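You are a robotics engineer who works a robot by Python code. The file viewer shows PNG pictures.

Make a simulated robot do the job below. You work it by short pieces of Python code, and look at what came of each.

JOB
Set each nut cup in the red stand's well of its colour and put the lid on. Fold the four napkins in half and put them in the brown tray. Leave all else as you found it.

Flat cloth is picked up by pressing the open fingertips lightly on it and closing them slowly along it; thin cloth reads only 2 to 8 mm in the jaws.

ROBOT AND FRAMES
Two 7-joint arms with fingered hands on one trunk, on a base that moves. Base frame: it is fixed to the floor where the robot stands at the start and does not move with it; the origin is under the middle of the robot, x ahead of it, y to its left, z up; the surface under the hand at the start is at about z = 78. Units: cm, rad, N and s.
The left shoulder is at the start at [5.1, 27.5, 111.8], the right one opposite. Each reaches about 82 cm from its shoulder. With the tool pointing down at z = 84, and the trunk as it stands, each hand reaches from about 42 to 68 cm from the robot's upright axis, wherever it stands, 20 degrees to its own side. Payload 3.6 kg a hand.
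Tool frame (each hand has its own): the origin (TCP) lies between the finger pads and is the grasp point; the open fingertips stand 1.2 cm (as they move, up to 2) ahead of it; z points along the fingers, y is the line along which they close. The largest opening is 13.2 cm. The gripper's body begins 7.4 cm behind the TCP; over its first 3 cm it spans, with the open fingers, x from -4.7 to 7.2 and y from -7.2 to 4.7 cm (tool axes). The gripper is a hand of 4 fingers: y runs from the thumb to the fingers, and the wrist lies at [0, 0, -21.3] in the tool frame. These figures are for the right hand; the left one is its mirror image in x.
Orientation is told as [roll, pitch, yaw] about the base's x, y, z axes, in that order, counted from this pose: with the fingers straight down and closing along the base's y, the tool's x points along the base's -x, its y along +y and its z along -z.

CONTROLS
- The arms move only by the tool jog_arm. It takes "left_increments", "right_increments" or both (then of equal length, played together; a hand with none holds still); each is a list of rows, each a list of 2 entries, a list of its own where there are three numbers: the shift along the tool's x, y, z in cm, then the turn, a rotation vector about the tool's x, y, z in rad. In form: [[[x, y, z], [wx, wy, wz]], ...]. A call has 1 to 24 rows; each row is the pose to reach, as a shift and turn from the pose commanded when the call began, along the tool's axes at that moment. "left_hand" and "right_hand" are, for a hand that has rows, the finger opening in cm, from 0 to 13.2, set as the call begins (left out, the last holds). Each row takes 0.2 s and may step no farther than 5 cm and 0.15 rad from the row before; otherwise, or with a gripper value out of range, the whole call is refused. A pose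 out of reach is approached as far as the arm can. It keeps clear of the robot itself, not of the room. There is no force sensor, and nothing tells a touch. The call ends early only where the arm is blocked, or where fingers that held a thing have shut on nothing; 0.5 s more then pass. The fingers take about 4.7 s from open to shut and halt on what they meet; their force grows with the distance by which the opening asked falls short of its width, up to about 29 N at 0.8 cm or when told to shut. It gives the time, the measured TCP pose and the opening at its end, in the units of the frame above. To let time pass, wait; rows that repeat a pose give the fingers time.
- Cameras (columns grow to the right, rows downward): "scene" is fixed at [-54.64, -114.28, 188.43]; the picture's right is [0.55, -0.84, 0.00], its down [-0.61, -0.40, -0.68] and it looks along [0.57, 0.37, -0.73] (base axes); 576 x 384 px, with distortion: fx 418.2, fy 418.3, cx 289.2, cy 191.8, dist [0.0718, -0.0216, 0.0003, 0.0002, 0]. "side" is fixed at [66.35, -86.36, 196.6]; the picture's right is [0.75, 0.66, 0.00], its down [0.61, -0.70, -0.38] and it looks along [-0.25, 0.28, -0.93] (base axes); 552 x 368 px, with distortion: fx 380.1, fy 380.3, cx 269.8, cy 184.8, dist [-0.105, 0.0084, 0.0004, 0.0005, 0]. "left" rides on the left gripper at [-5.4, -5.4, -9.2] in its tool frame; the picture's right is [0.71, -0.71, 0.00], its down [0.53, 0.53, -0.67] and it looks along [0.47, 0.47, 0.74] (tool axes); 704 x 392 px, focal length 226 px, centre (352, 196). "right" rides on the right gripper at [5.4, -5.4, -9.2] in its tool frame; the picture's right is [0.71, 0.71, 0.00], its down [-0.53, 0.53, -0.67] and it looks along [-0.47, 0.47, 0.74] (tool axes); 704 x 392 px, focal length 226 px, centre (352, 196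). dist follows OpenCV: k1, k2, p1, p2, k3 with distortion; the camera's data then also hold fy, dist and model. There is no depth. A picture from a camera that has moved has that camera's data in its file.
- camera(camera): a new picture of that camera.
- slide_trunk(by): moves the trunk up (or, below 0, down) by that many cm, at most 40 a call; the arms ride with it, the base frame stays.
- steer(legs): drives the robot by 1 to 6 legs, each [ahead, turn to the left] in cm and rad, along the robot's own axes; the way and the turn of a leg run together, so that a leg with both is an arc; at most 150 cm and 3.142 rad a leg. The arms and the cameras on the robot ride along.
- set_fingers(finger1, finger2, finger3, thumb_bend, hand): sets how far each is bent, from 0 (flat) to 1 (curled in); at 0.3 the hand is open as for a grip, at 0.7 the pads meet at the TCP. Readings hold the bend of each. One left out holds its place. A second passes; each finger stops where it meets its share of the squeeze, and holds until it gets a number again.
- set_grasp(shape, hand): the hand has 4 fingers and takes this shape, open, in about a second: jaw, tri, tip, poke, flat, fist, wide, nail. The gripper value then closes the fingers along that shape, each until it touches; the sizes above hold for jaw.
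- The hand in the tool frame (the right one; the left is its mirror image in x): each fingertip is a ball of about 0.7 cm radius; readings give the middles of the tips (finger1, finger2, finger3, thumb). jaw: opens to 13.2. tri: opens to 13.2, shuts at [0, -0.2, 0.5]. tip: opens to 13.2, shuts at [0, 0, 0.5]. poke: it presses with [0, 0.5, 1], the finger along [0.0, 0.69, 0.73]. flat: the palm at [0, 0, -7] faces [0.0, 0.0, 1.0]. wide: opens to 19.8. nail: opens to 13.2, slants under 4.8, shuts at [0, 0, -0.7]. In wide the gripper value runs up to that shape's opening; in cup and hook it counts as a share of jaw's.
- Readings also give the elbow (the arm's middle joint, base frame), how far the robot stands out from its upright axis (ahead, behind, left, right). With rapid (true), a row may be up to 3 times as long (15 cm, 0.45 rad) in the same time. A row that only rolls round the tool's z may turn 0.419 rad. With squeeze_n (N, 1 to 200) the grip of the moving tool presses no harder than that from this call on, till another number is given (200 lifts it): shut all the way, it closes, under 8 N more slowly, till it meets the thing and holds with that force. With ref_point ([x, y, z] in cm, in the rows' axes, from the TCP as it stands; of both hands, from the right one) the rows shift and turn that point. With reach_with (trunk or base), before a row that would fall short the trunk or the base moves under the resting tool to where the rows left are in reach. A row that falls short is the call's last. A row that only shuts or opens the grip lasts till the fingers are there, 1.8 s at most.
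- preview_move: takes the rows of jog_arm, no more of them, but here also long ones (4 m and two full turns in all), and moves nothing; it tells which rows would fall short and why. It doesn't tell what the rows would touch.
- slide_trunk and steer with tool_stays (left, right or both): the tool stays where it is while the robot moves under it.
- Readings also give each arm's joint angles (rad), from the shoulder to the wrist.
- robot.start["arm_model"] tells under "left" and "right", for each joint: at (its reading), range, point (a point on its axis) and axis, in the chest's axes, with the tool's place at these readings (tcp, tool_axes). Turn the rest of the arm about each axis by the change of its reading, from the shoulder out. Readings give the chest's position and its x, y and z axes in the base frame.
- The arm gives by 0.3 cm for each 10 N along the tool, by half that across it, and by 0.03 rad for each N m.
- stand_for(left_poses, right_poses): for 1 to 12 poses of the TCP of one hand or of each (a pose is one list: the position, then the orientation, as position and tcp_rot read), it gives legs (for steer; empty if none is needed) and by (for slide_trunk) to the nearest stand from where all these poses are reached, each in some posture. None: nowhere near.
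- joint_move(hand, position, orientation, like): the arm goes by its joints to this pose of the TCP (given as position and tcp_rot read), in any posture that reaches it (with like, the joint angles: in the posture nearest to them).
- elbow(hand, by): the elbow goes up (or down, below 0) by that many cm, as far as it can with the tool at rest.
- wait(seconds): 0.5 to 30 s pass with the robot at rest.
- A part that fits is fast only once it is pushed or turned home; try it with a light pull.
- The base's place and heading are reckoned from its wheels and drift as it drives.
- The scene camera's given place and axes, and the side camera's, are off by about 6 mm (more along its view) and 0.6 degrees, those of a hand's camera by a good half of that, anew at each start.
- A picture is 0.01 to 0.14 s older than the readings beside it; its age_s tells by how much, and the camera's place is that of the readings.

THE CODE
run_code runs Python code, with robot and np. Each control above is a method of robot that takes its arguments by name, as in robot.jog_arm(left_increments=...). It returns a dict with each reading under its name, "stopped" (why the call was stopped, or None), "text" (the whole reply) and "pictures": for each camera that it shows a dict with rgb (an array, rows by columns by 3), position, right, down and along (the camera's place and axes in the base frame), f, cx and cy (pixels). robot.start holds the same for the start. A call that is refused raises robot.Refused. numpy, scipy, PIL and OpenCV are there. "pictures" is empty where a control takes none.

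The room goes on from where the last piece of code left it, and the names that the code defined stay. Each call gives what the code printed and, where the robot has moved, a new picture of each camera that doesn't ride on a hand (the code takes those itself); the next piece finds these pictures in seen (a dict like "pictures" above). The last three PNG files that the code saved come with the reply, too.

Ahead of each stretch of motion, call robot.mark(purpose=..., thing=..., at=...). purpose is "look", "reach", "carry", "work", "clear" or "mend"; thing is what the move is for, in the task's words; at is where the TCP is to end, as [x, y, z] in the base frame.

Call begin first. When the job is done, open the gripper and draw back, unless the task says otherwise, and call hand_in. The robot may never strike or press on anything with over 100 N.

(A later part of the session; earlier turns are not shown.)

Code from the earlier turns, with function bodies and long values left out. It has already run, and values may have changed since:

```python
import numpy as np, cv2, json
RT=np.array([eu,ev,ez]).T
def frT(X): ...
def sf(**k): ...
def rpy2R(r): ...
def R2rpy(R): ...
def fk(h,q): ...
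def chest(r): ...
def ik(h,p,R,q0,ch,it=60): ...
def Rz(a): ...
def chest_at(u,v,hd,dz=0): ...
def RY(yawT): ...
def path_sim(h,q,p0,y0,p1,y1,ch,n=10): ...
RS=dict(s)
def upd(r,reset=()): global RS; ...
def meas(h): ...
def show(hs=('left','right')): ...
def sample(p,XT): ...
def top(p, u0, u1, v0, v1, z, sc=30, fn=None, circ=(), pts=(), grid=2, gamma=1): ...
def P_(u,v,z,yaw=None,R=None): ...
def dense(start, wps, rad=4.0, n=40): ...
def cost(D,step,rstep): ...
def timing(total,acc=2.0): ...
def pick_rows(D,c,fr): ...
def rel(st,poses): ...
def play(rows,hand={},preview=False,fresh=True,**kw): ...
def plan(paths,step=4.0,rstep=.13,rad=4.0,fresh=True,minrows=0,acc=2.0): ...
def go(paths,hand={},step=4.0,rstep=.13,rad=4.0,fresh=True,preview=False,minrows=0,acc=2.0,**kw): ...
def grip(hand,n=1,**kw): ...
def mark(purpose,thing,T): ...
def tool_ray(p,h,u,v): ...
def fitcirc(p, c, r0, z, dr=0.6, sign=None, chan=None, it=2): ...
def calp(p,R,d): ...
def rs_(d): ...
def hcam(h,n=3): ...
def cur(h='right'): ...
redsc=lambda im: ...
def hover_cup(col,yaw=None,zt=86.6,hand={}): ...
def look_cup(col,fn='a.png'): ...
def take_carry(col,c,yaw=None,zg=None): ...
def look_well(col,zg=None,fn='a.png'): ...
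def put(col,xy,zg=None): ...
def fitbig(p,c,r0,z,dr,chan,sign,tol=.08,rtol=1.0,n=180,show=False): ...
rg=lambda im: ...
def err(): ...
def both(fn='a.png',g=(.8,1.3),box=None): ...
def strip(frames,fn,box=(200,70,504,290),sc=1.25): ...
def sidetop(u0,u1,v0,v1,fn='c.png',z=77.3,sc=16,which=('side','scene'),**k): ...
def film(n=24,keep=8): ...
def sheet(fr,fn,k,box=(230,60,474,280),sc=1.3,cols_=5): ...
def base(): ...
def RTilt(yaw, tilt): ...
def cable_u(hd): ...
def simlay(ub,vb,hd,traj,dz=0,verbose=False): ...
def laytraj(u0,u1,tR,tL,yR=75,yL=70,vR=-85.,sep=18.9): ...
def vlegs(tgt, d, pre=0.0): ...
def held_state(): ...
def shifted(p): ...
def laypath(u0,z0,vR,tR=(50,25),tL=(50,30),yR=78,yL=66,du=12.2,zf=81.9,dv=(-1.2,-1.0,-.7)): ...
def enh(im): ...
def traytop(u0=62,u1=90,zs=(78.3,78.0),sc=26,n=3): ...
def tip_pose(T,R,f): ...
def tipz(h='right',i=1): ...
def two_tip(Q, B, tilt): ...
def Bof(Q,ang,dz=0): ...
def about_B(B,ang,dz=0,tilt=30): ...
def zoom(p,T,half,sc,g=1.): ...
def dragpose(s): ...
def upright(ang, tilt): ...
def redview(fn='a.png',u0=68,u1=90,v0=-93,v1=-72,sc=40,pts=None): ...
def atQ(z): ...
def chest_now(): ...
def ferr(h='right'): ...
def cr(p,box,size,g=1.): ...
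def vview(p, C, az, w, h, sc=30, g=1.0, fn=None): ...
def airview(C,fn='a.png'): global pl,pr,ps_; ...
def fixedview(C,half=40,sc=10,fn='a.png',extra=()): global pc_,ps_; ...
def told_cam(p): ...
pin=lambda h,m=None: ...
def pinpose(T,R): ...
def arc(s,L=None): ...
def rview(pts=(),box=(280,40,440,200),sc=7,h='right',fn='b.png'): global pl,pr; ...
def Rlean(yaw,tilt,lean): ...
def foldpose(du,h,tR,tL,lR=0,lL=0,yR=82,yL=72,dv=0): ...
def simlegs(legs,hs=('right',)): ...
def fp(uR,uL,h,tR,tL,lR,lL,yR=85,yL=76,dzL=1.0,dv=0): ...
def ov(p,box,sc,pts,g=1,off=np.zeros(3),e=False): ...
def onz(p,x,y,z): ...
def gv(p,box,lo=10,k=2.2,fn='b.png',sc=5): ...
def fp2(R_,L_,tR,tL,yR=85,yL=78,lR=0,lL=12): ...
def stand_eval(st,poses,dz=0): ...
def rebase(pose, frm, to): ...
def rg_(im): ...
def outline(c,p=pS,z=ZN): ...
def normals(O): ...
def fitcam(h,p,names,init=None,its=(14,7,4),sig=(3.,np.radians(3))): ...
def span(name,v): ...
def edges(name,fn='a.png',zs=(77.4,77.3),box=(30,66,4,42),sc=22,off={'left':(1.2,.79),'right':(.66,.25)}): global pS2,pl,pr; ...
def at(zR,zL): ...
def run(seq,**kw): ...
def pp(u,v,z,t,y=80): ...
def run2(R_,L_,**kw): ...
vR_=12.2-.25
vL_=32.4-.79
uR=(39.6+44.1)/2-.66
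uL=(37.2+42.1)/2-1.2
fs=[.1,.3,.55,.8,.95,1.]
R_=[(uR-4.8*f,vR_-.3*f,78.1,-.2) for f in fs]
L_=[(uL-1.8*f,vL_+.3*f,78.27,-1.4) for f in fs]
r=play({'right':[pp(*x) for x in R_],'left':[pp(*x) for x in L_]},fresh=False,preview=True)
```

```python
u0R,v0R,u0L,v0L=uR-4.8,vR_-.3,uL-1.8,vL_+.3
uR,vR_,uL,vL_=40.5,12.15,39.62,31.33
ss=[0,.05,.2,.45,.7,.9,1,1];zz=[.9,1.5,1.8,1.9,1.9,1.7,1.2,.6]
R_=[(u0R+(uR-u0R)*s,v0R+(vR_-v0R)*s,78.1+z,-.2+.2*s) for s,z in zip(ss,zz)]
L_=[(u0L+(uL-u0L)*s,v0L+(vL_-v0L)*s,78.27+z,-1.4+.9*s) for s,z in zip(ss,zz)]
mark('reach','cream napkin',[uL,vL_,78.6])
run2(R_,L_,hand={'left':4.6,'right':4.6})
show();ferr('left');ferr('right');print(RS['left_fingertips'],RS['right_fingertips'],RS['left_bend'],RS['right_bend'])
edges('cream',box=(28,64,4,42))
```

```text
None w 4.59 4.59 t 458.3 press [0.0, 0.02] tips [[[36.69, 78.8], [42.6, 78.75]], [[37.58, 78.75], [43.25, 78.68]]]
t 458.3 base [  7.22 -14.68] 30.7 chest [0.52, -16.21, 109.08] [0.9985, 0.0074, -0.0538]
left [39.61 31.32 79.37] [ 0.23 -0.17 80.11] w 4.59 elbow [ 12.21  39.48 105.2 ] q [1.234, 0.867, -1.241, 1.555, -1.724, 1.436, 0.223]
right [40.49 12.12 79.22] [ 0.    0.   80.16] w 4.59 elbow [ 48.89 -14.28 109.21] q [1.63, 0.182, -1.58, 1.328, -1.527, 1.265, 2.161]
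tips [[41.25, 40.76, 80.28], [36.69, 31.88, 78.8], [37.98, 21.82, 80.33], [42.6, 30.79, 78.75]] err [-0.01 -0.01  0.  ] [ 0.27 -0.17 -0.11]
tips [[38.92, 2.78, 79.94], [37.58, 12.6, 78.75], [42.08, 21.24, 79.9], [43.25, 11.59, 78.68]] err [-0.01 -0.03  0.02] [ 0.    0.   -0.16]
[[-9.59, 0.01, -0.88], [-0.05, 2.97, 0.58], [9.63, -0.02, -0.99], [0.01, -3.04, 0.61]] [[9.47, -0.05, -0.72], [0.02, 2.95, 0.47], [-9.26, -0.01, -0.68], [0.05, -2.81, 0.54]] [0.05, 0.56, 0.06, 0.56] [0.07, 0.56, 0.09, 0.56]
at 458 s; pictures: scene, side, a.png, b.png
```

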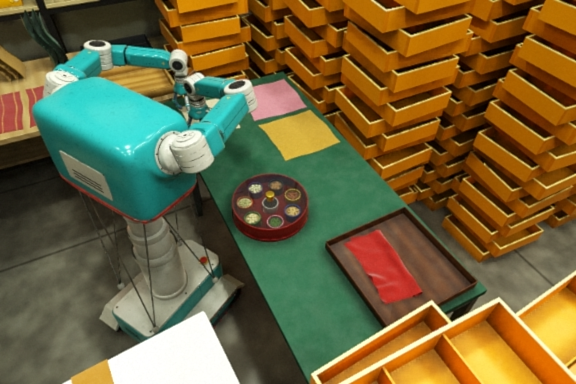

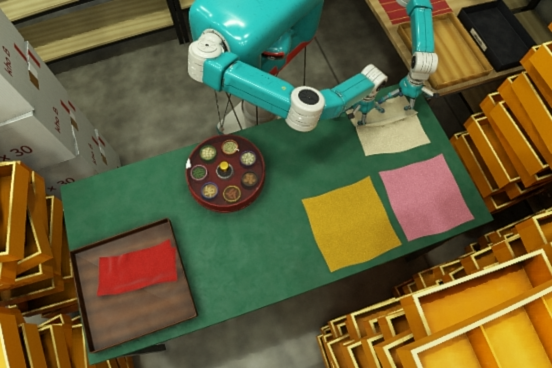

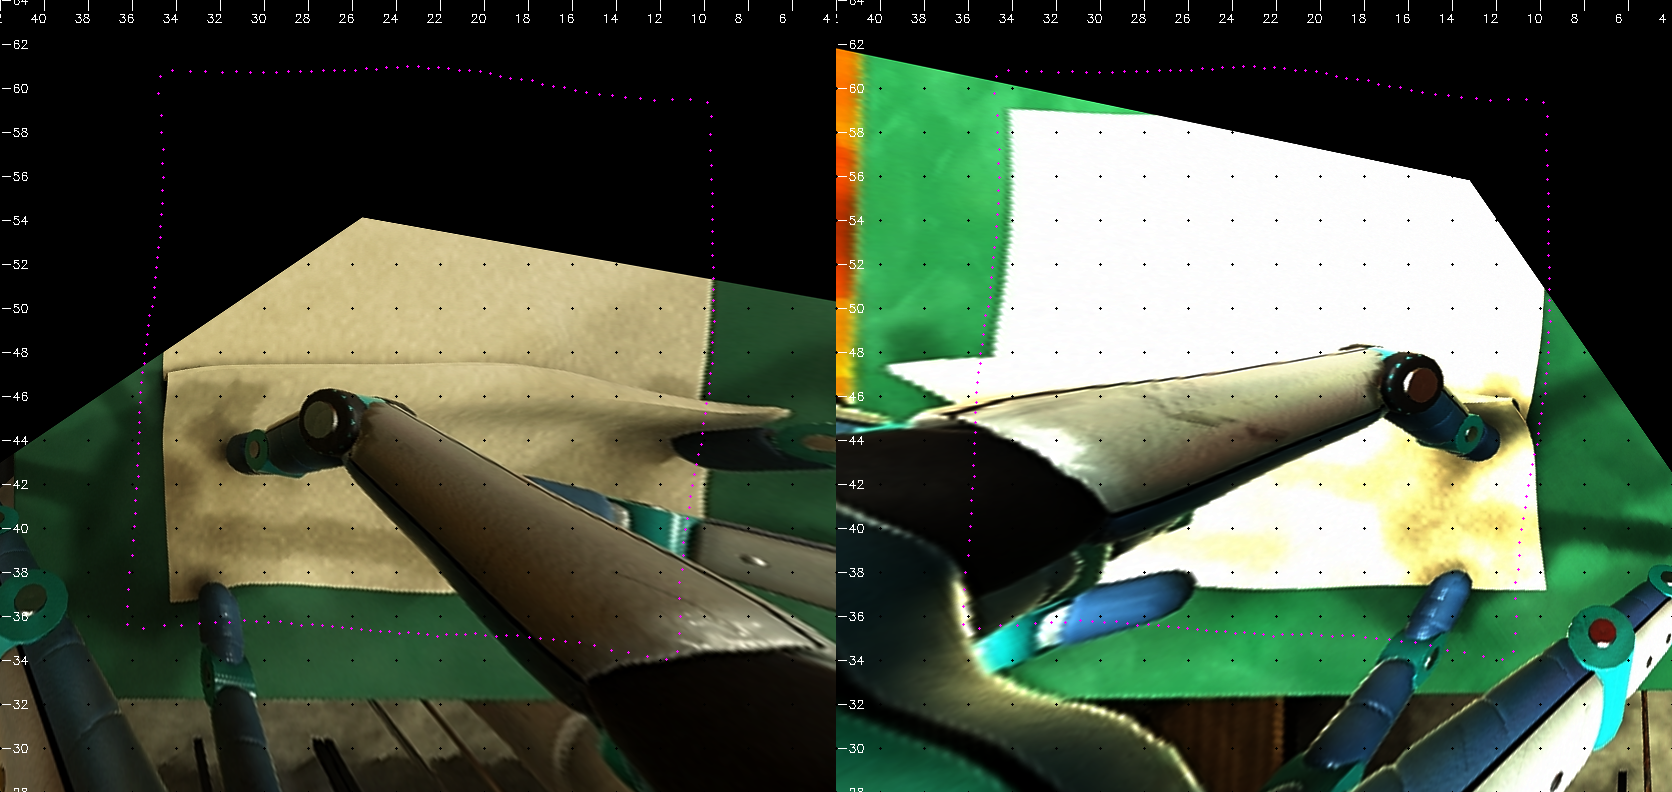

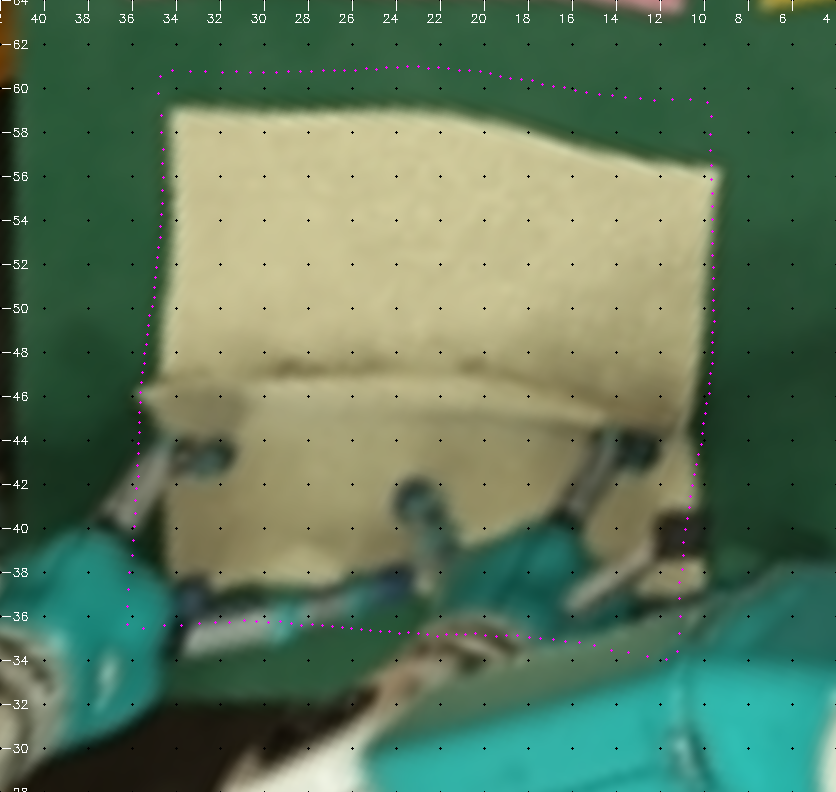

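```python
uR+=.15;uL+=.4;zR,zL,tR,tL=77.85,78.07,-.2,-.5
run2([(uR,vR_,78.2,tR),(uR,vR_,zR,tR)],[(uL,vL_,78.42,tL),(uL,vL_,zL,tL)])
def fing(): print('L',RS['left_fingertips'][1][1:],RS['left_fingertips'][3][1:],'R',RS['right_fingertips'][1][1:],RS['right_fingertips'][3][1:],'roll',[round(float(np.degrees(R2rpy(RT.T@meas(h)[1]))[0]),2) for h in('left','right')])
fing()
pa=both('a.png',box=(200,50,510,300),g=(.9,2))
run2([(uR,vR_,zR,tR)],[(uL,vL_,zL,tL)],hand={'left':2.8,'right':2.8},squeeze_n=29)
fing()
pb=both('c.png',box=(200,50,510,300),g=(.9,2))
```

```text
None w 4.73 4.66 t 459.1 press [0.36, 0.46] tips [[[36.93, 78.44], [42.82, 78.44]], [[37.72, 78.34], [43.47, 78.38]]]
L [3.14, 0.51] [-2.85, 0.48] R [2.95, 0.47] [-2.89, 0.43] roll [0.29, 0.0]
STOPPED: stopped in row 1 (left hand): the held thing left the tool; the commanded pose is now the measured one
clock: 461.0
left_position: [50.39, 7.1, 78.91]
left_tcp_rot: [0.005, -0.003, 0.875]
left_width: 3.03
left_shape: tip
left_bend: [0.05, 0.63, 0.04, 0.6]
left_fingertips: [[-9.59, 0.01, -0.88], [0.02, 1.89, 0.47], [9.63, -0.02, -0.99], [0.04, -2.26, 0.49]]
left_joint angles: [1.234, 0.846, -1.244, 1.52, -1.728, 1.433, 0.211]
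left_elbow: [30.58, 27.6, 104.9]
right_position: [41.01, -9.43, 78.85]
right_tcp_rot: [0.009, -0.003, 0.876]
right_width: 2.79
right_shape: tip
right_bend: [0.06, 0.61, 0.09, 0.62]
right_fingertips: [[9.63, 0.04, -0.89], [0.0, 2.22, 0.45], [-9.26, -0.01, -0.68], [-0.01, -2.02, 0.44]]
right_joint angles: [1.621, 0.175, -1.58, 1.318, -1.529, 1.257, 2.154]
right_elbow: [35.21, -36.6, 108.91]
left joints allow a turn about the tool's z of: [3.142, -2.793]
right joints allow a turn about the tool's z of: [0.873, -5.061]
trunk travel left (down, up): [-36.8, 30.8]
robot x, y, heading: [-1.08, -16.32, 0.012]
stands out: [62.0, 26.0, 50.0, 35.0]
chest position: [0.44, -16.21, 109.07]
chest axes: [[0.9986, 0.0074, -0.0529], [-0.0074, 1.0, 0.0], [0.0529, 0.0004, 0.9986]]
stopped in row 1 (left hand): the held thing left the tool; the commanded pose is now the measured one
stopped in row 1 (left hand): the held thing left the tool; the commanded pose is now the measured one w 3.03 2.79 t 461.0 press [0.0, 0.0] tips [[[38.24, 78.45], [42.32, 78.41]], [[38.05, 78.42], [42.22, 78.39]]]
L [1.89, 0.47] [-2.26, 0.49] R [2.22, 0.45] [-2.02, 0.44] roll [0.29, 0.52]
at 461 s; pictures: scene, side, a.png, c.png
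```

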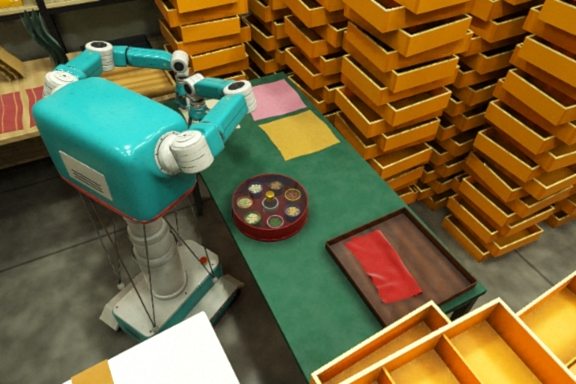

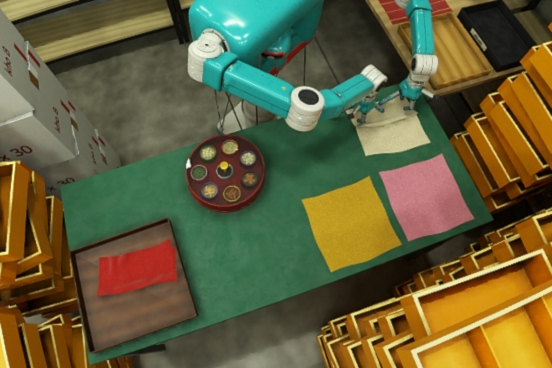

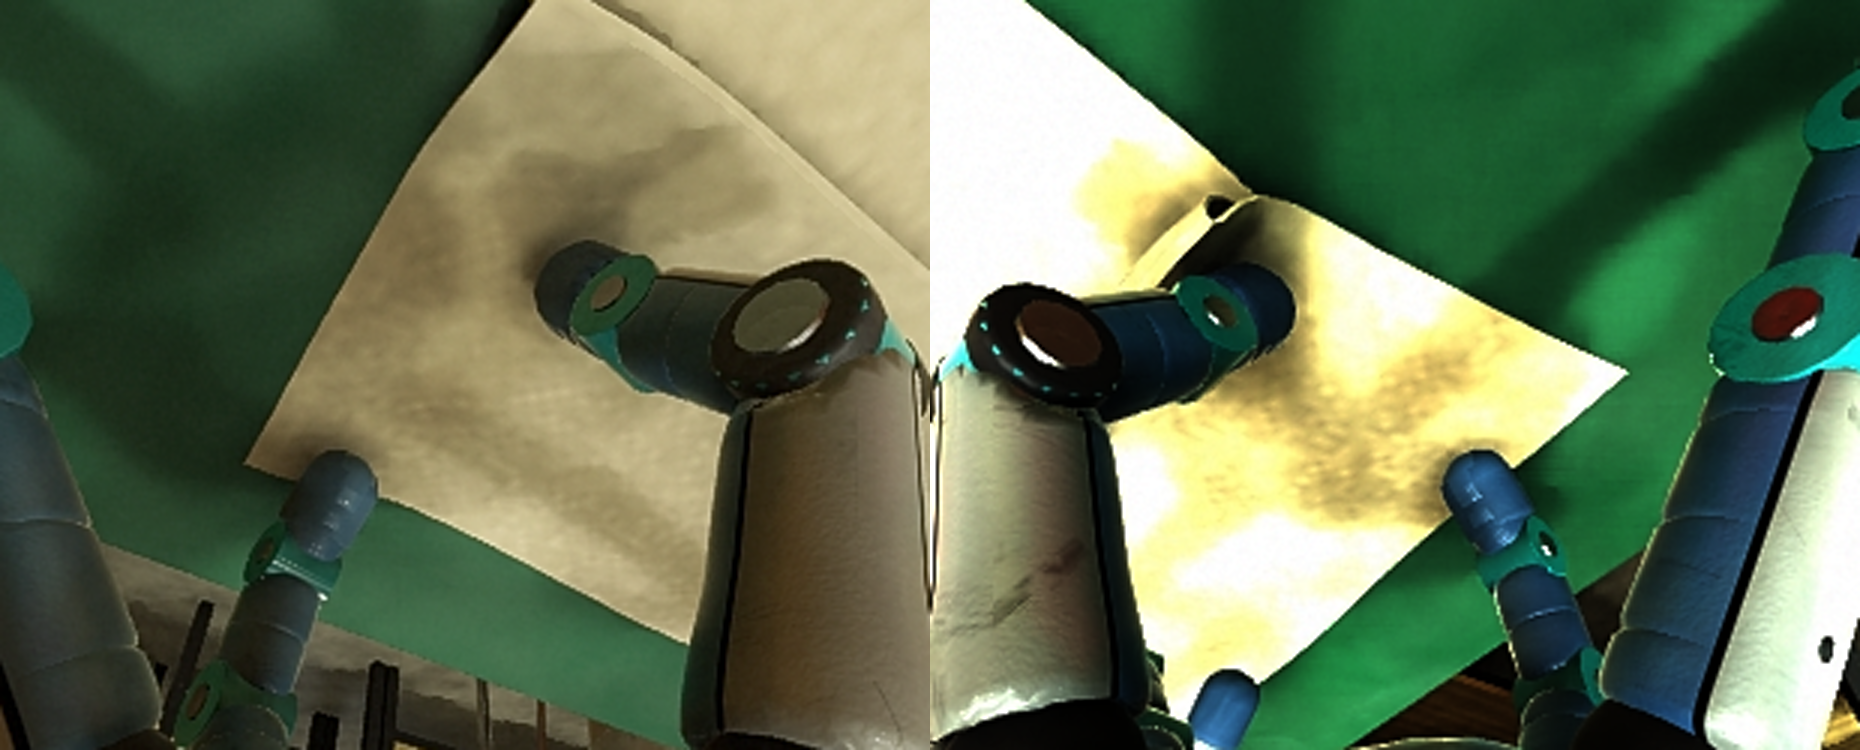

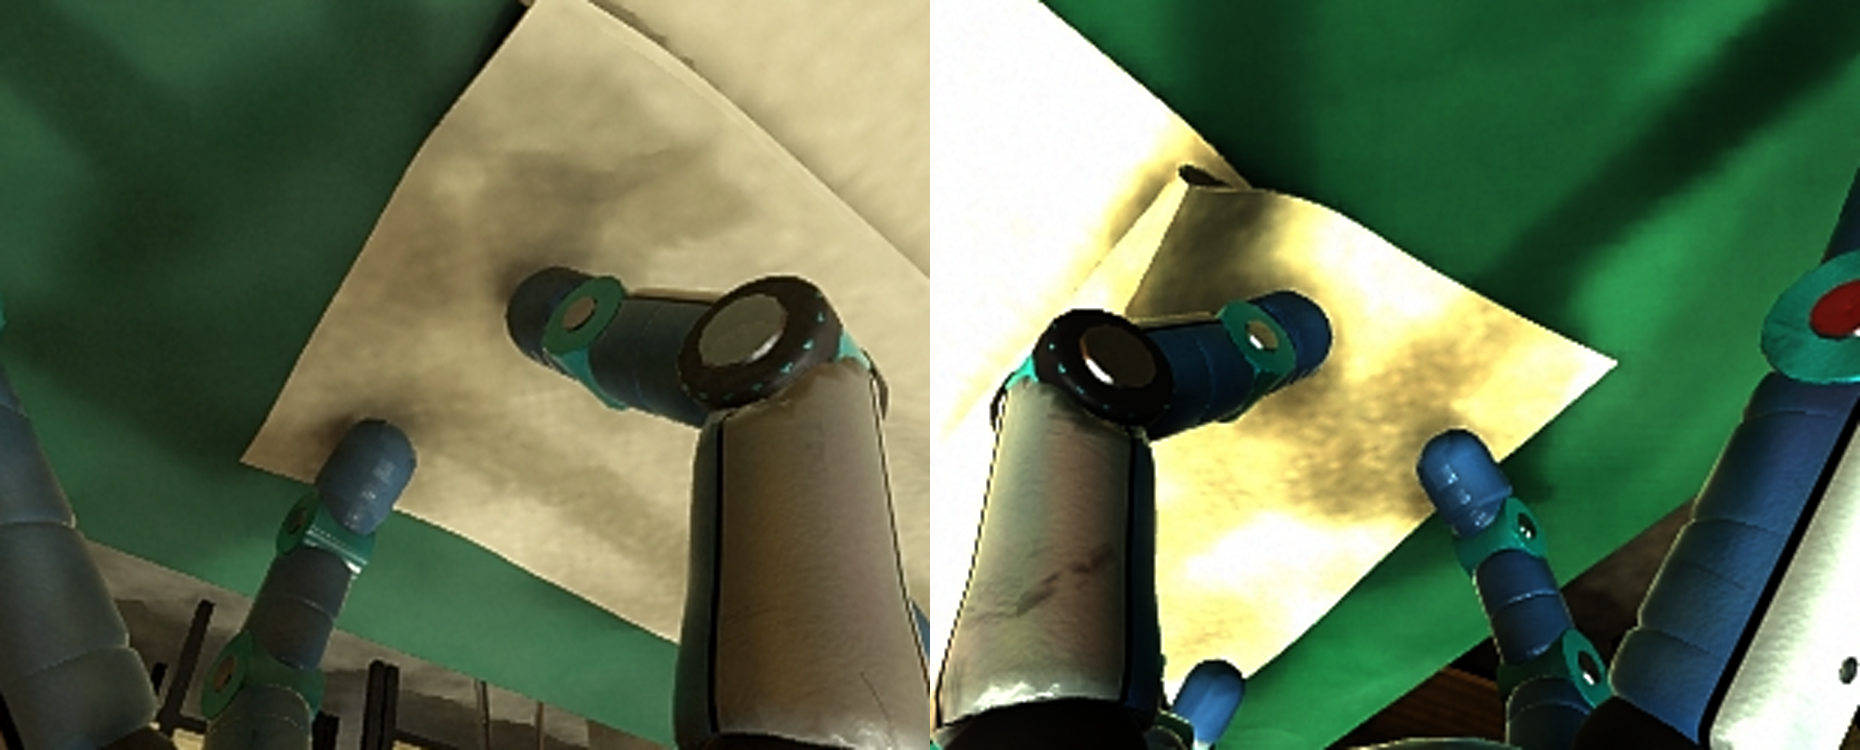

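```python
uR,uL=40.7,39.95
mark('reach','cream napkin',[uL-4,vL_,78.6])
run2([(uR-.3,vR_,78.9,.3),(uR,vR_,79.1,.8),(uR,vR_,79.0,1.1),(uR,vR_,78.7,1.1),(uR,vR_,78.25,1.1),(uR,vR_,77.9,1.1)],
     [(uL+.1,vL_,78.95,.6),(uL,vL_,79.15,1.4),(uL,vL_,79.05,1.9),(uL,vL_,78.8,1.9),(uL,vL_,78.35,1.9),(uL,vL_,78.0,1.9)],hand={'left':4.8,'right':4.8})
fing();pa=both('a.png',box=(200,50,510,300),g=(.9,2))
```

```text
None w 5.1 4.9 t 462.8 press [0.43, 0.36] tips [[[36.78, 78.41], [42.85, 78.44]], [[38.05, 78.19], [44.07, 78.3]]]
L [3.08, 0.45] [-3.09, 0.56] R [2.93, 0.49] [-3.19, 0.55] roll [-1.38, -1.6]
at 463 s; pictures: scene, side, a.png
```

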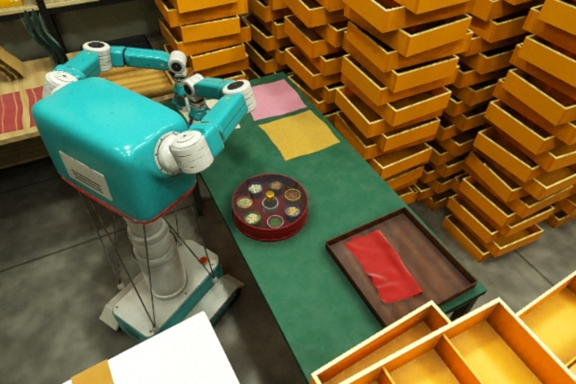

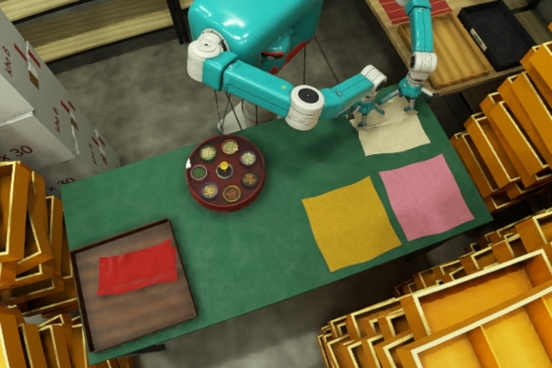

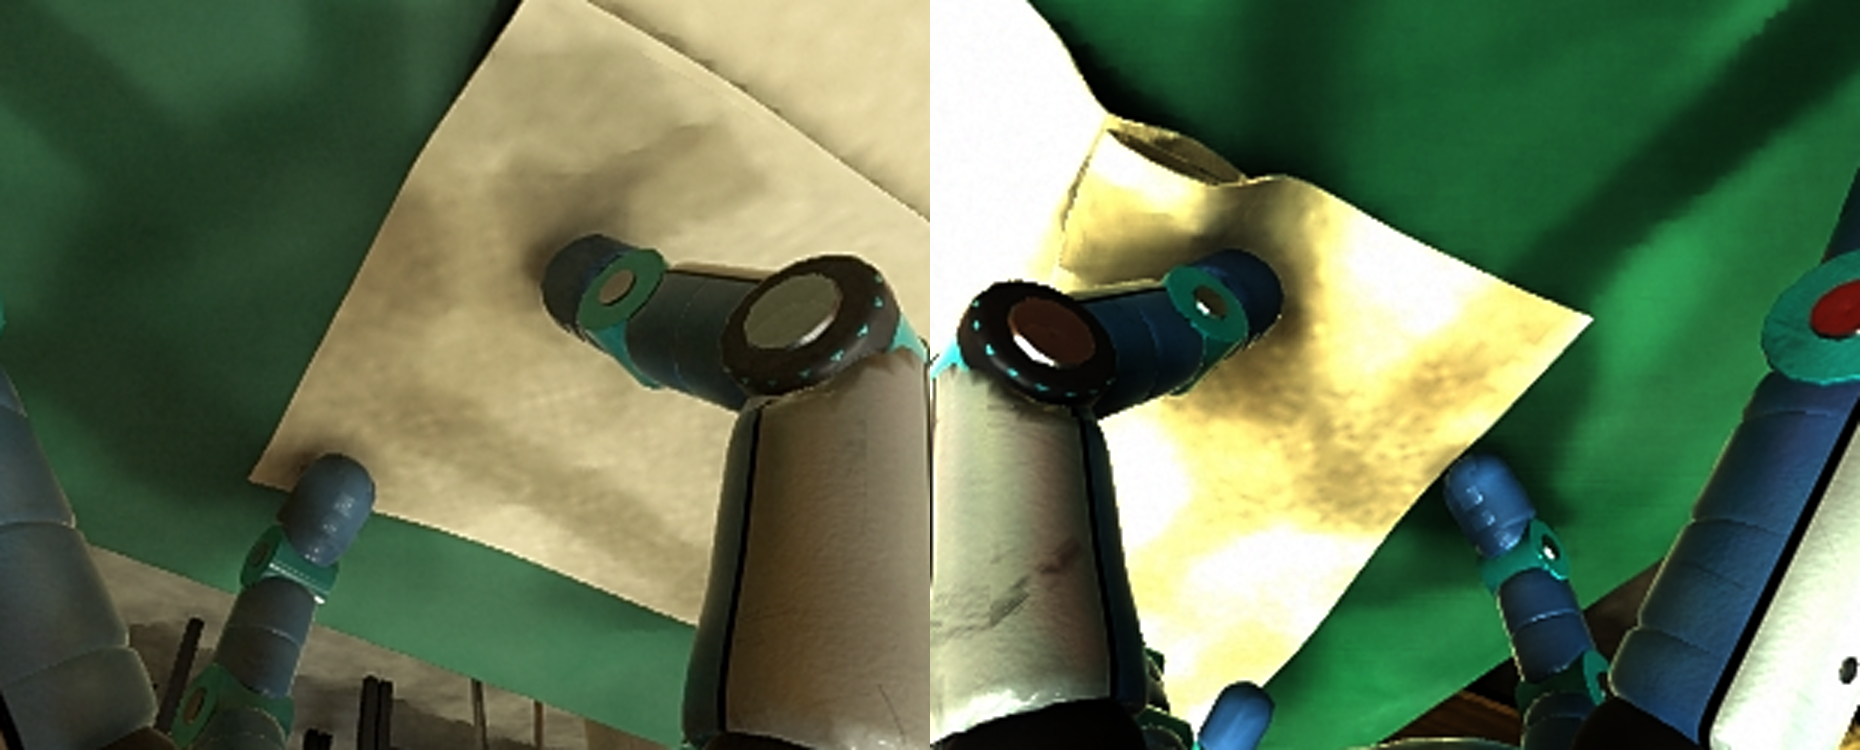

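```python
edges('cream',box=(28,64,4,42));ferr('left');ferr('right')
```

```text
tips [[41.43, 40.77, 79.84], [36.78, 31.87, 78.41], [38.14, 21.84, 79.89], [42.85, 30.72, 78.44]] err [-0.13 -0.01  0.43] [-0.52 -0.17 -0.05]
tips [[39.21, 2.65, 79.61], [38.05, 12.63, 78.19], [42.5, 21.25, 79.48], [44.07, 11.54, 78.3]] err [ 0.23 -0.02  0.36] [ 0.5  -0.23 -0.16]
at 463 s; pictures: a.png, b.png
```

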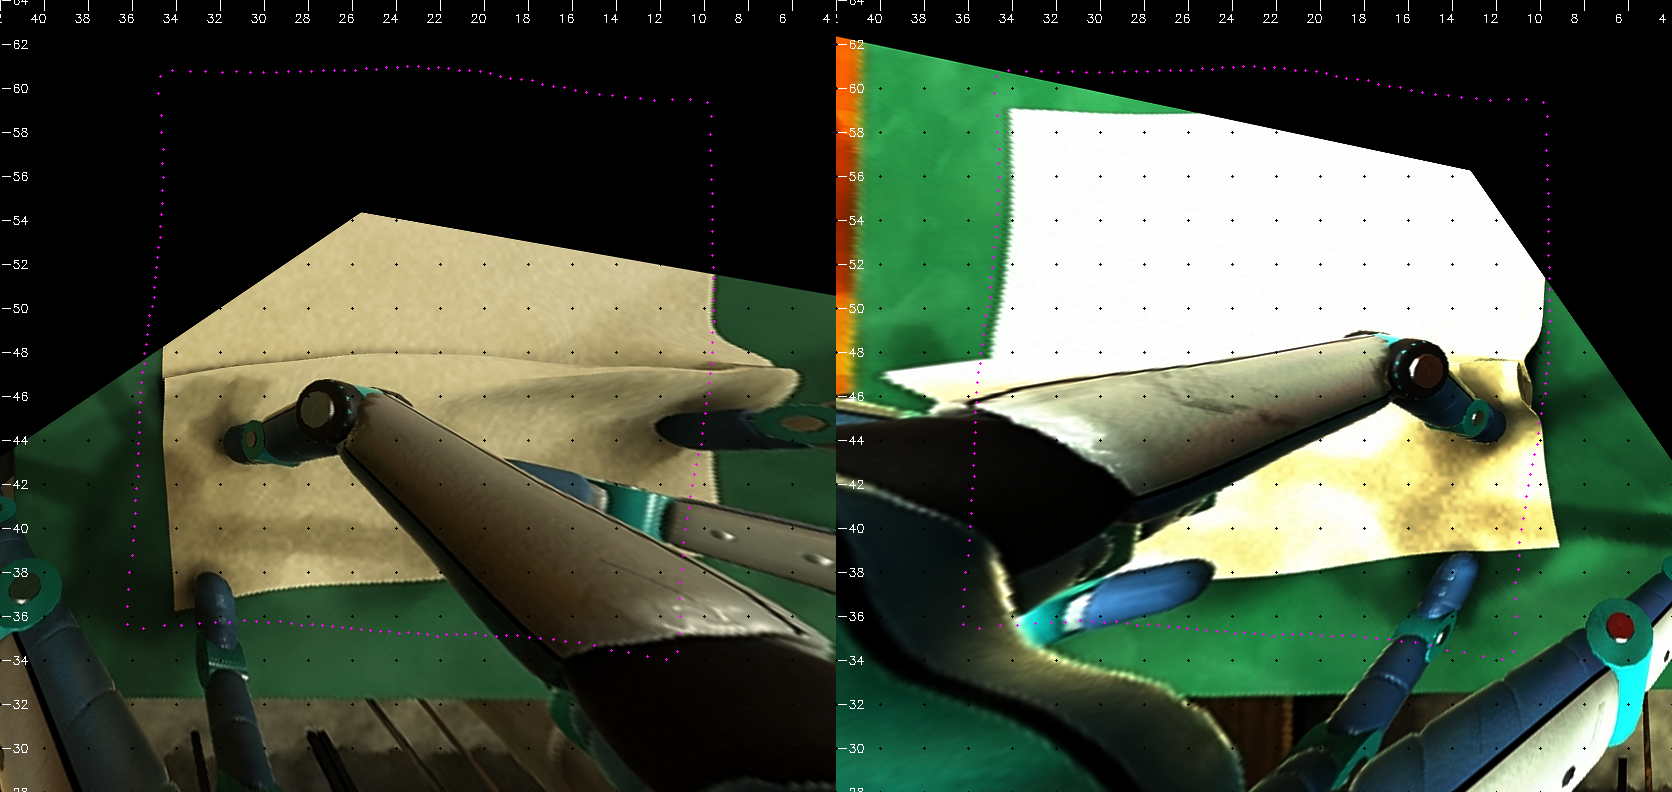

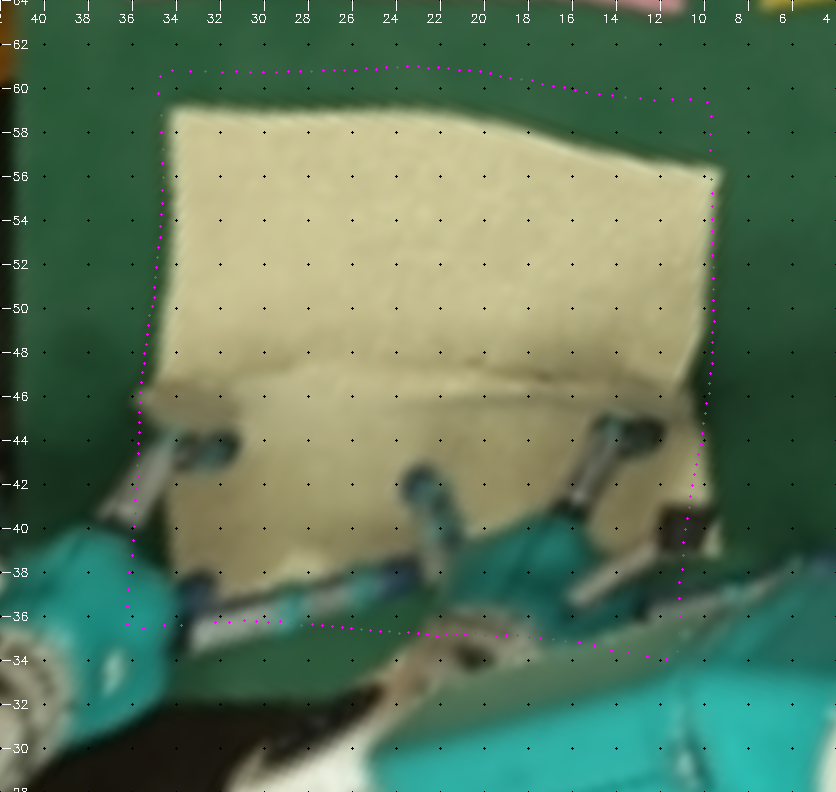

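```python
ds=np.r_[.7+.42*np.arange(10)];k=np.linspace(0,1,10)
R_=[(uR-d,vR_+d*.17,77.8+.1*x,1.1+1.3*x*x) for d,x in zip(ds,k)];L_=[(uL-d,vL_+d*.17,77.93+.1*x,1.9+2*x*x) for d,x in zip(ds,k)]
r=run2(R_,L_,hand={'left':0,'right':0},squeeze_n=29)
fing();pb=both('c.png',box=(200,50,510,300),g=(.9,2));edges('cream',box=(28,64,4,42))
```

```text
STOPPED: stopped in row 6 (left hand): the held thing left the tool; the commanded pose is now the measured one
clock: 465.0
left_position: [48.4, 8.73, 78.98]
left_tcp_rot: [-0.049, -0.003, 0.872]
left_width: 0.0
left_shape: tip
left_bend: [0.05, 0.69, 0.05, 0.7]
left_fingertips: [[-9.59, 0.01, -0.88], [-0.01, 0.9, 0.5], [9.63, -0.02, -0.99], [-0.02, -0.32, 0.56]]
left_joint angles: [1.18, 0.955, -1.223, 1.672, -1.752, 1.377, 0.25]
left_elbow: [28.51, 30.71, 105.1]
right_position: [39.57, -8.2, 78.72]
right_tcp_rot: [-0.04, -0.004, 0.871]
right_width: 4.11
right_shape: tip
right_bend: [0.06, 0.7, 0.09, 0.45]
right_fingertips: [[9.63, 0.04, -0.89], [-0.06, 0.56, 0.54], [-9.26, -0.01, -0.68], [-0.02, -4.93, 0.52]]
right_joint angles: [1.648, 0.122, -1.599, 1.326, -1.557, 1.269, 2.236]
right_elbow: [34.7, -34.9, 109.19]
left joints allow a turn about the tool's z of: [3.142, -2.793]
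right joints allow a turn about the tool's z of: [0.698, -5.236]
trunk travel left (down, up): [-36.8, 30.8]
robot x, y, heading: [-1.08, -16.32, 0.012]
stands out: [60.0, 26.0, 53.0, 35.0]
chest position: [0.41, -16.25, 109.08]
chest axes: [[0.9986, 0.0075, -0.0527], [-0.0074, 1.0, 0.0003], [0.0527, 0.0001, 0.9986]]
stopped in row 6 (left hand): the held thing left the tool; the commanded pose is now the measured one
stopped in row 6 (left hand): the held thing left the tool; the commanded pose is now the measured one w 0.0 4.11 t 465.0 press [0.0, 0.0] tips [[[36.71, 78.44], [37.91, 78.44]], [[37.86, 78.16], [43.25, 78.4]]]
L [0.9, 0.5] [-0.32, 0.56] R [0.56, 0.54] [-4.93, 0.52] roll [-2.81, -2.29]
at 466 s; pictures: scene, side, c.png, a.png, b.png
```

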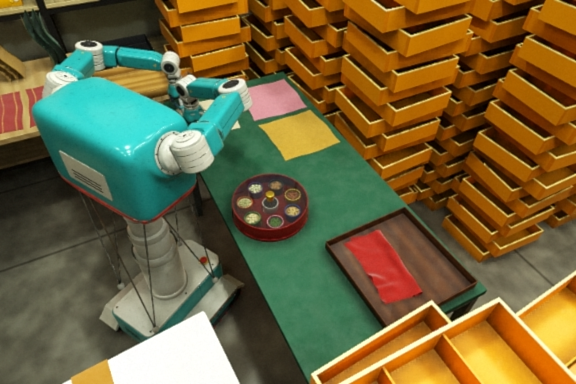

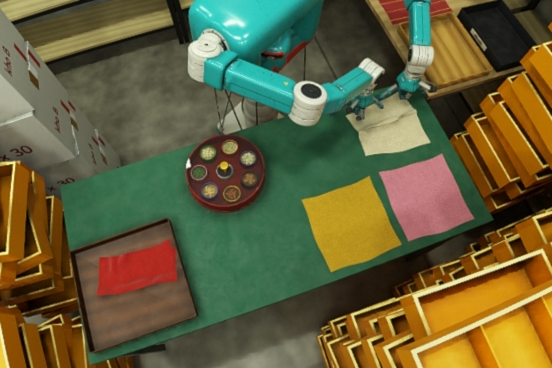

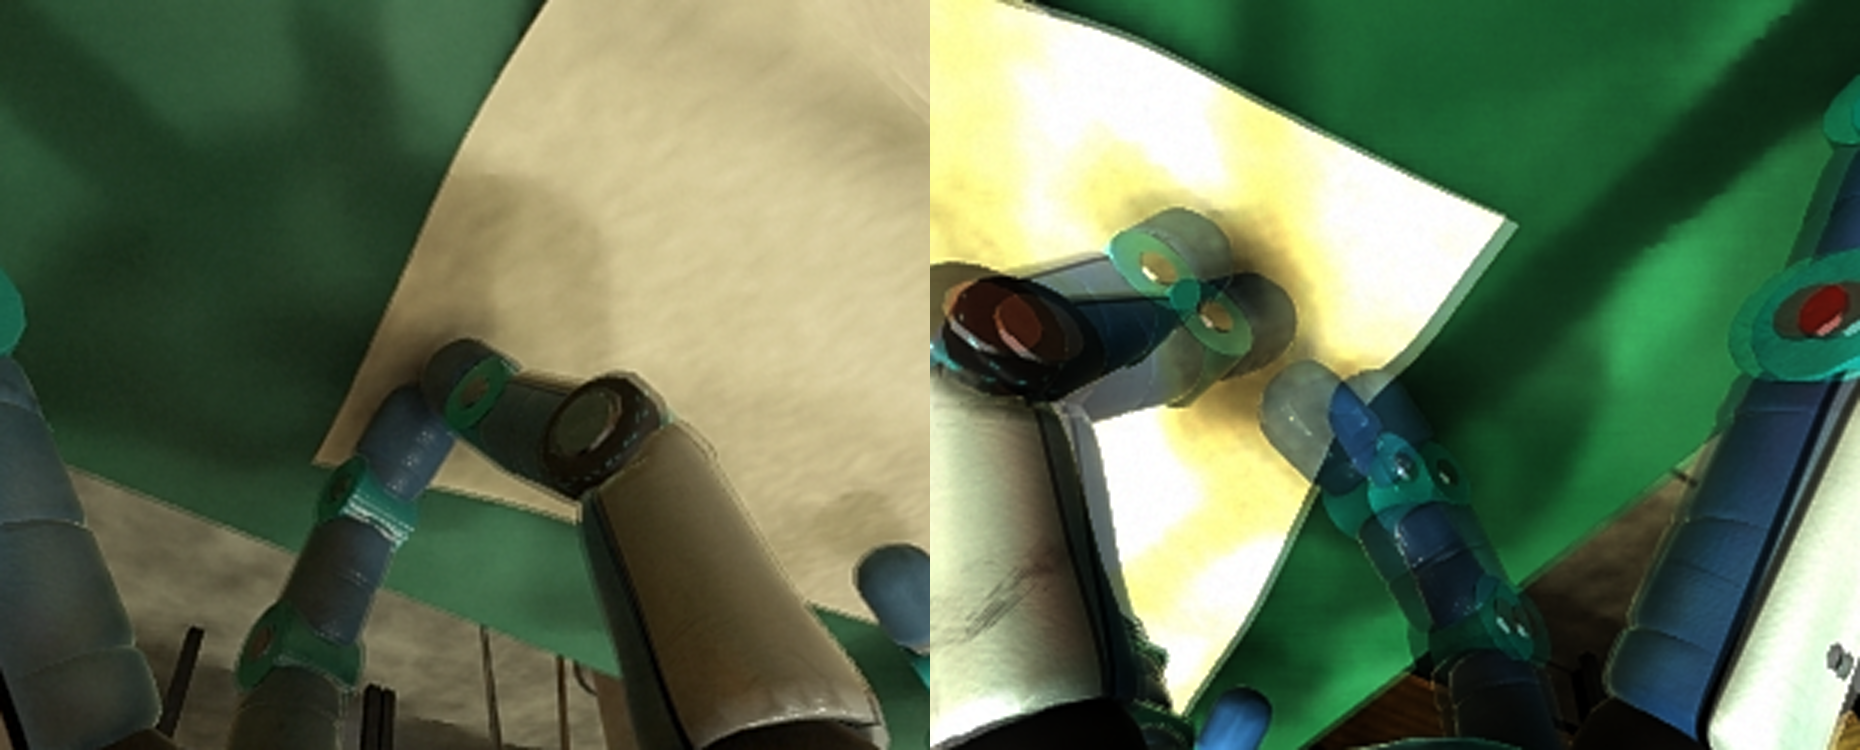

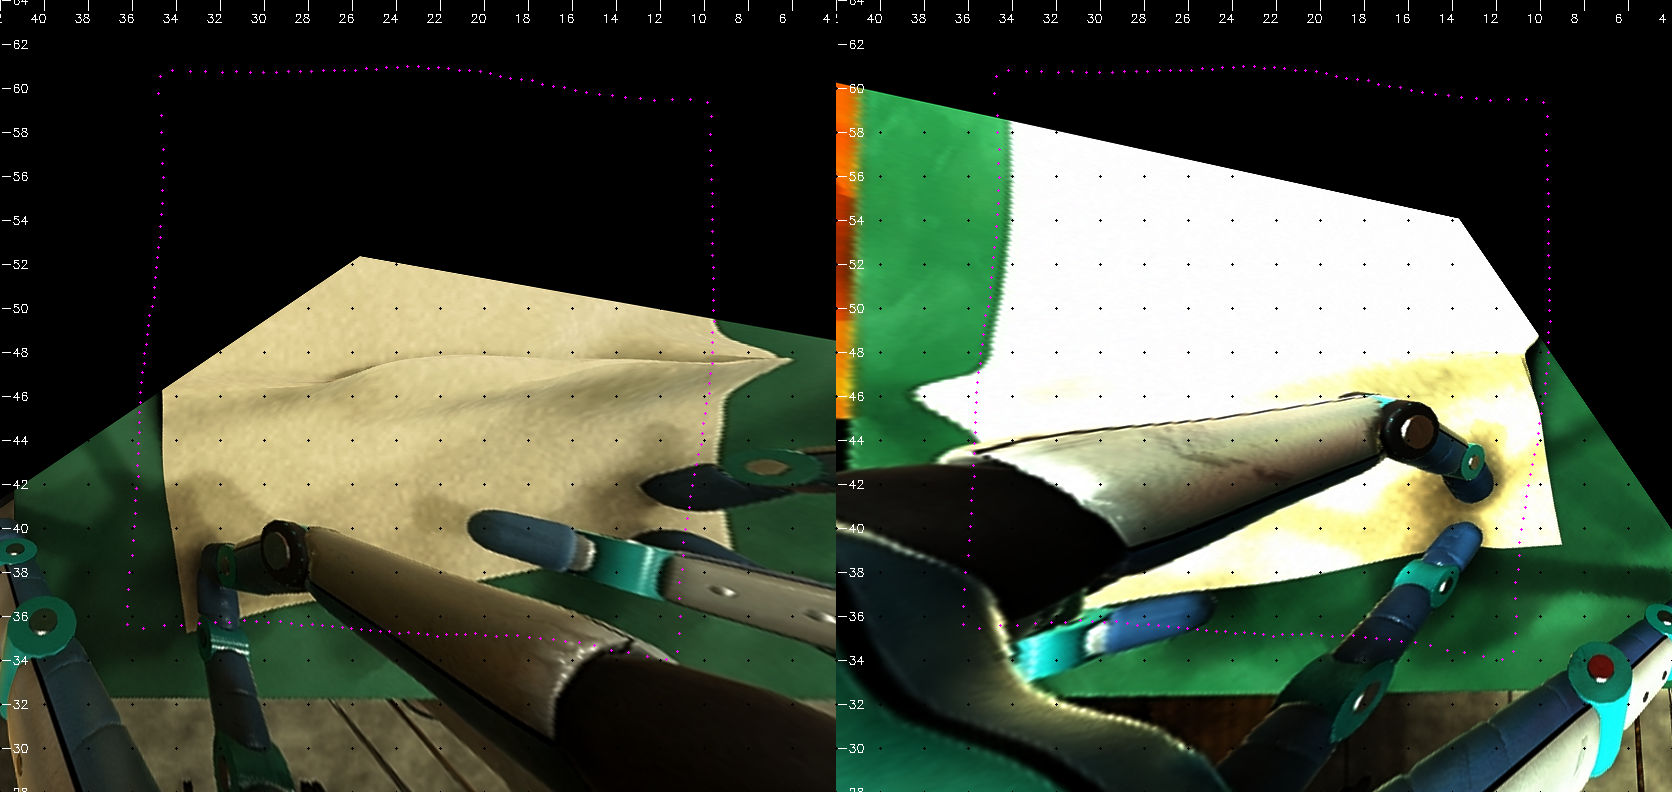

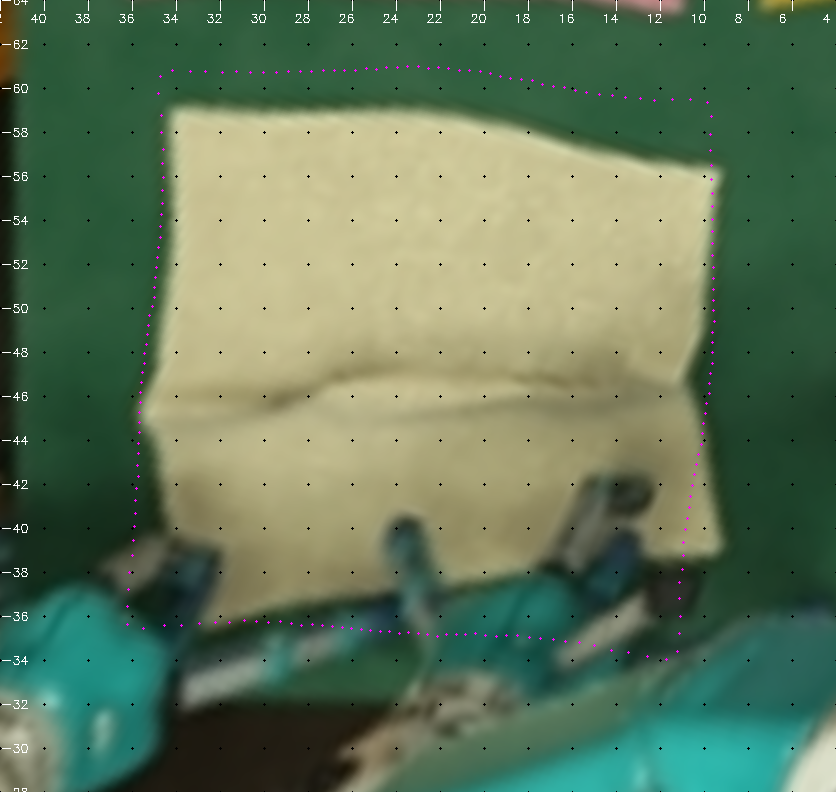

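```python
import linecache
ks=[k for k in linecache.cache if not k.startswith('/usr') and not k.endswith('.py') or 'piece' in k]
print(len(ks),ks[:5],ks[-5:],pp.__code__.co_filename)
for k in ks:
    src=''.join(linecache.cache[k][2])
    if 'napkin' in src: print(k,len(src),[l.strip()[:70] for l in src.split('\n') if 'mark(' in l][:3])
```

```text
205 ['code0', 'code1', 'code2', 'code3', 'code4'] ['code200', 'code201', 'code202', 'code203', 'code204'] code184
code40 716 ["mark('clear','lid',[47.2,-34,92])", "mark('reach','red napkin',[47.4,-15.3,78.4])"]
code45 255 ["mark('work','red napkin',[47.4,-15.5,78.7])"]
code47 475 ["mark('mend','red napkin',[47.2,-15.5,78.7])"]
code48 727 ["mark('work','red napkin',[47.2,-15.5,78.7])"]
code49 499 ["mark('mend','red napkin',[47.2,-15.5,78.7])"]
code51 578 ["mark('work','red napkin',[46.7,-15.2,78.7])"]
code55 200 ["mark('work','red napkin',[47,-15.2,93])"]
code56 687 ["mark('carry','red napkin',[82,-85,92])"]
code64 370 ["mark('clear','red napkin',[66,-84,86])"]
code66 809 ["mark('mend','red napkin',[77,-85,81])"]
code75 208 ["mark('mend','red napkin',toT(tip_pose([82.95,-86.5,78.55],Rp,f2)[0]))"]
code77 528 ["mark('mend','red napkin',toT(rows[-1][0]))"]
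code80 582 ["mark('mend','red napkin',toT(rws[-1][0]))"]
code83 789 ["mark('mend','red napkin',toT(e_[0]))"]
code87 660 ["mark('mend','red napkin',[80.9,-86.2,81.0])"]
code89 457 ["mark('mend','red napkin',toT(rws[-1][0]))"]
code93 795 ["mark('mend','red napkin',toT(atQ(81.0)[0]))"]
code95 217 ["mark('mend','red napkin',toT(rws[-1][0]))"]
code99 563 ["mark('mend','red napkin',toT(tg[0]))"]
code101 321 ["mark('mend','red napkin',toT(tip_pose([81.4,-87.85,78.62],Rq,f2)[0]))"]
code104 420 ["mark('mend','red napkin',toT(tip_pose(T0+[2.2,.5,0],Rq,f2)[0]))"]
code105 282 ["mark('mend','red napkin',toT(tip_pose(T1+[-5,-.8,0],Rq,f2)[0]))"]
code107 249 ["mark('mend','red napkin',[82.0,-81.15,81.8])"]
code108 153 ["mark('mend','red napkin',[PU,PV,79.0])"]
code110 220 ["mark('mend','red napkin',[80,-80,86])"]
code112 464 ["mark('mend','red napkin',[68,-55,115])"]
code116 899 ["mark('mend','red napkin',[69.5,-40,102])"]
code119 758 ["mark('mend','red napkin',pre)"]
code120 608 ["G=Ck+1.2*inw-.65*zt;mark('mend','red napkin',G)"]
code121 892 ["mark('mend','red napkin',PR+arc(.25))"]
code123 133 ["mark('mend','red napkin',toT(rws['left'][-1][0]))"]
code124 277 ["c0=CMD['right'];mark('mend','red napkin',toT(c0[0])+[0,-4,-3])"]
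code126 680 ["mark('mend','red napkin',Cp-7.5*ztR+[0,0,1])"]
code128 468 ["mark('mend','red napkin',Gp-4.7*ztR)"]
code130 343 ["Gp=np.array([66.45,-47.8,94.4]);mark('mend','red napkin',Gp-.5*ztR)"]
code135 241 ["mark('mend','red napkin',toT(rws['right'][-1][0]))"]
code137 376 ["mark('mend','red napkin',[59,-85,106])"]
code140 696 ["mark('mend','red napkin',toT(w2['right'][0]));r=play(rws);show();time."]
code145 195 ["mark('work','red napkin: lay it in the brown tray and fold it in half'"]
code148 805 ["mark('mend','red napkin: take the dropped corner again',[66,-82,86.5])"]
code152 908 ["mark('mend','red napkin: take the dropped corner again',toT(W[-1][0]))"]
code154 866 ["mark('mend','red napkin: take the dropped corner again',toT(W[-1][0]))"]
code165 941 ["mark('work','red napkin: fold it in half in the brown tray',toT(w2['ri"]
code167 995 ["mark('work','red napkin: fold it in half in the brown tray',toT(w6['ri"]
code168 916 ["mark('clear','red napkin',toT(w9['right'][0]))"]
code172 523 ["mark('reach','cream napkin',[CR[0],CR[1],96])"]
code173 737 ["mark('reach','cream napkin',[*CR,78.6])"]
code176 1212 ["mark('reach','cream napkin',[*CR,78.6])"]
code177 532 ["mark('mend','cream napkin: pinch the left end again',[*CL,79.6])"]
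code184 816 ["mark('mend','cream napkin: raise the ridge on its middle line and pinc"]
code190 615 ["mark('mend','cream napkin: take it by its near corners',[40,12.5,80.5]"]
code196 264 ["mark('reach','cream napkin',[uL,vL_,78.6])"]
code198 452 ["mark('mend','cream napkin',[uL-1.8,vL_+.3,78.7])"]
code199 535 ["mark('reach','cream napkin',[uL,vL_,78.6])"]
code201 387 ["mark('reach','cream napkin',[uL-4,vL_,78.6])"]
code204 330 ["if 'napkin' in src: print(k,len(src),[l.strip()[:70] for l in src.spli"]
at 466 s; pictures: none, as the robot has not moved
```

```python
def refresh(reset=()):
    r=robot.camera(camera='left');upd({k:v for k,v in r.items()},reset);return r
r=refresh(('left','right'));print(list(r)[:30]);show();ferr('left');ferr('right');fing()
print([ (hd,round(float(32-1.3-cable_u(hd)),1)) for hd in(-60,-45,-30,-20,0,20,30,45)])
print(play({'right':[pp(42.5,12,79.5,2),pp(32.4,12,78.1,2)],'left':[pp(38.7,32,79.5,2),pp(32,32,78.3,2)]},preview=True,fresh=False) is None)
ps=both('c.png')
```

```text
['stopped', 'text', 'taken', 'pictures']
t 465.0 base [  7.22 -14.68] 30.7 chest [0.41, -16.25, 109.08] [0.9986, 0.0075, -0.0527]
left [37.57 31.74 78.98] [-2.81 -0.17 79.94] w 0.0 elbow [  9.35  40.85 105.1 ] q [1.18, 0.955, -1.223, 1.672, -1.752, 1.377, 0.25]
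right [38.37 12.67 78.72] [-2.29 -0.23 79.88] w 4.11 elbow [ 47.5  -12.9  109.19] q [1.648, 0.122, -1.599, 1.326, -1.557, 1.269, 2.236]
tips [[39.19, 41.19, 79.89], [36.71, 31.91, 78.44], [35.85, 22.26, 79.94], [37.91, 31.7, 78.44]] err [0. 0. 0.] [0. 0. 0.]
tips [[36.61, 3.2, 79.57], [37.86, 12.82, 78.16], [39.98, 21.78, 79.44], [43.25, 11.82, 78.4]] err [0. 0. 0.] [0. 0. 0.]
L [0.9, 0.5] [-0.32, 0.56] R [0.56, 0.54] [-4.93, 0.52] roll [-2.81, -2.29]
[(-60, 12.1), (-45, 11.7), (-30, 12.6), (-20, 13.9), (0, 16.8), (20, 14.4), (30, 12.7), (45, 11.3)]
every row is in reach
False
at 466 s; pictures: scene, side, c.png
```

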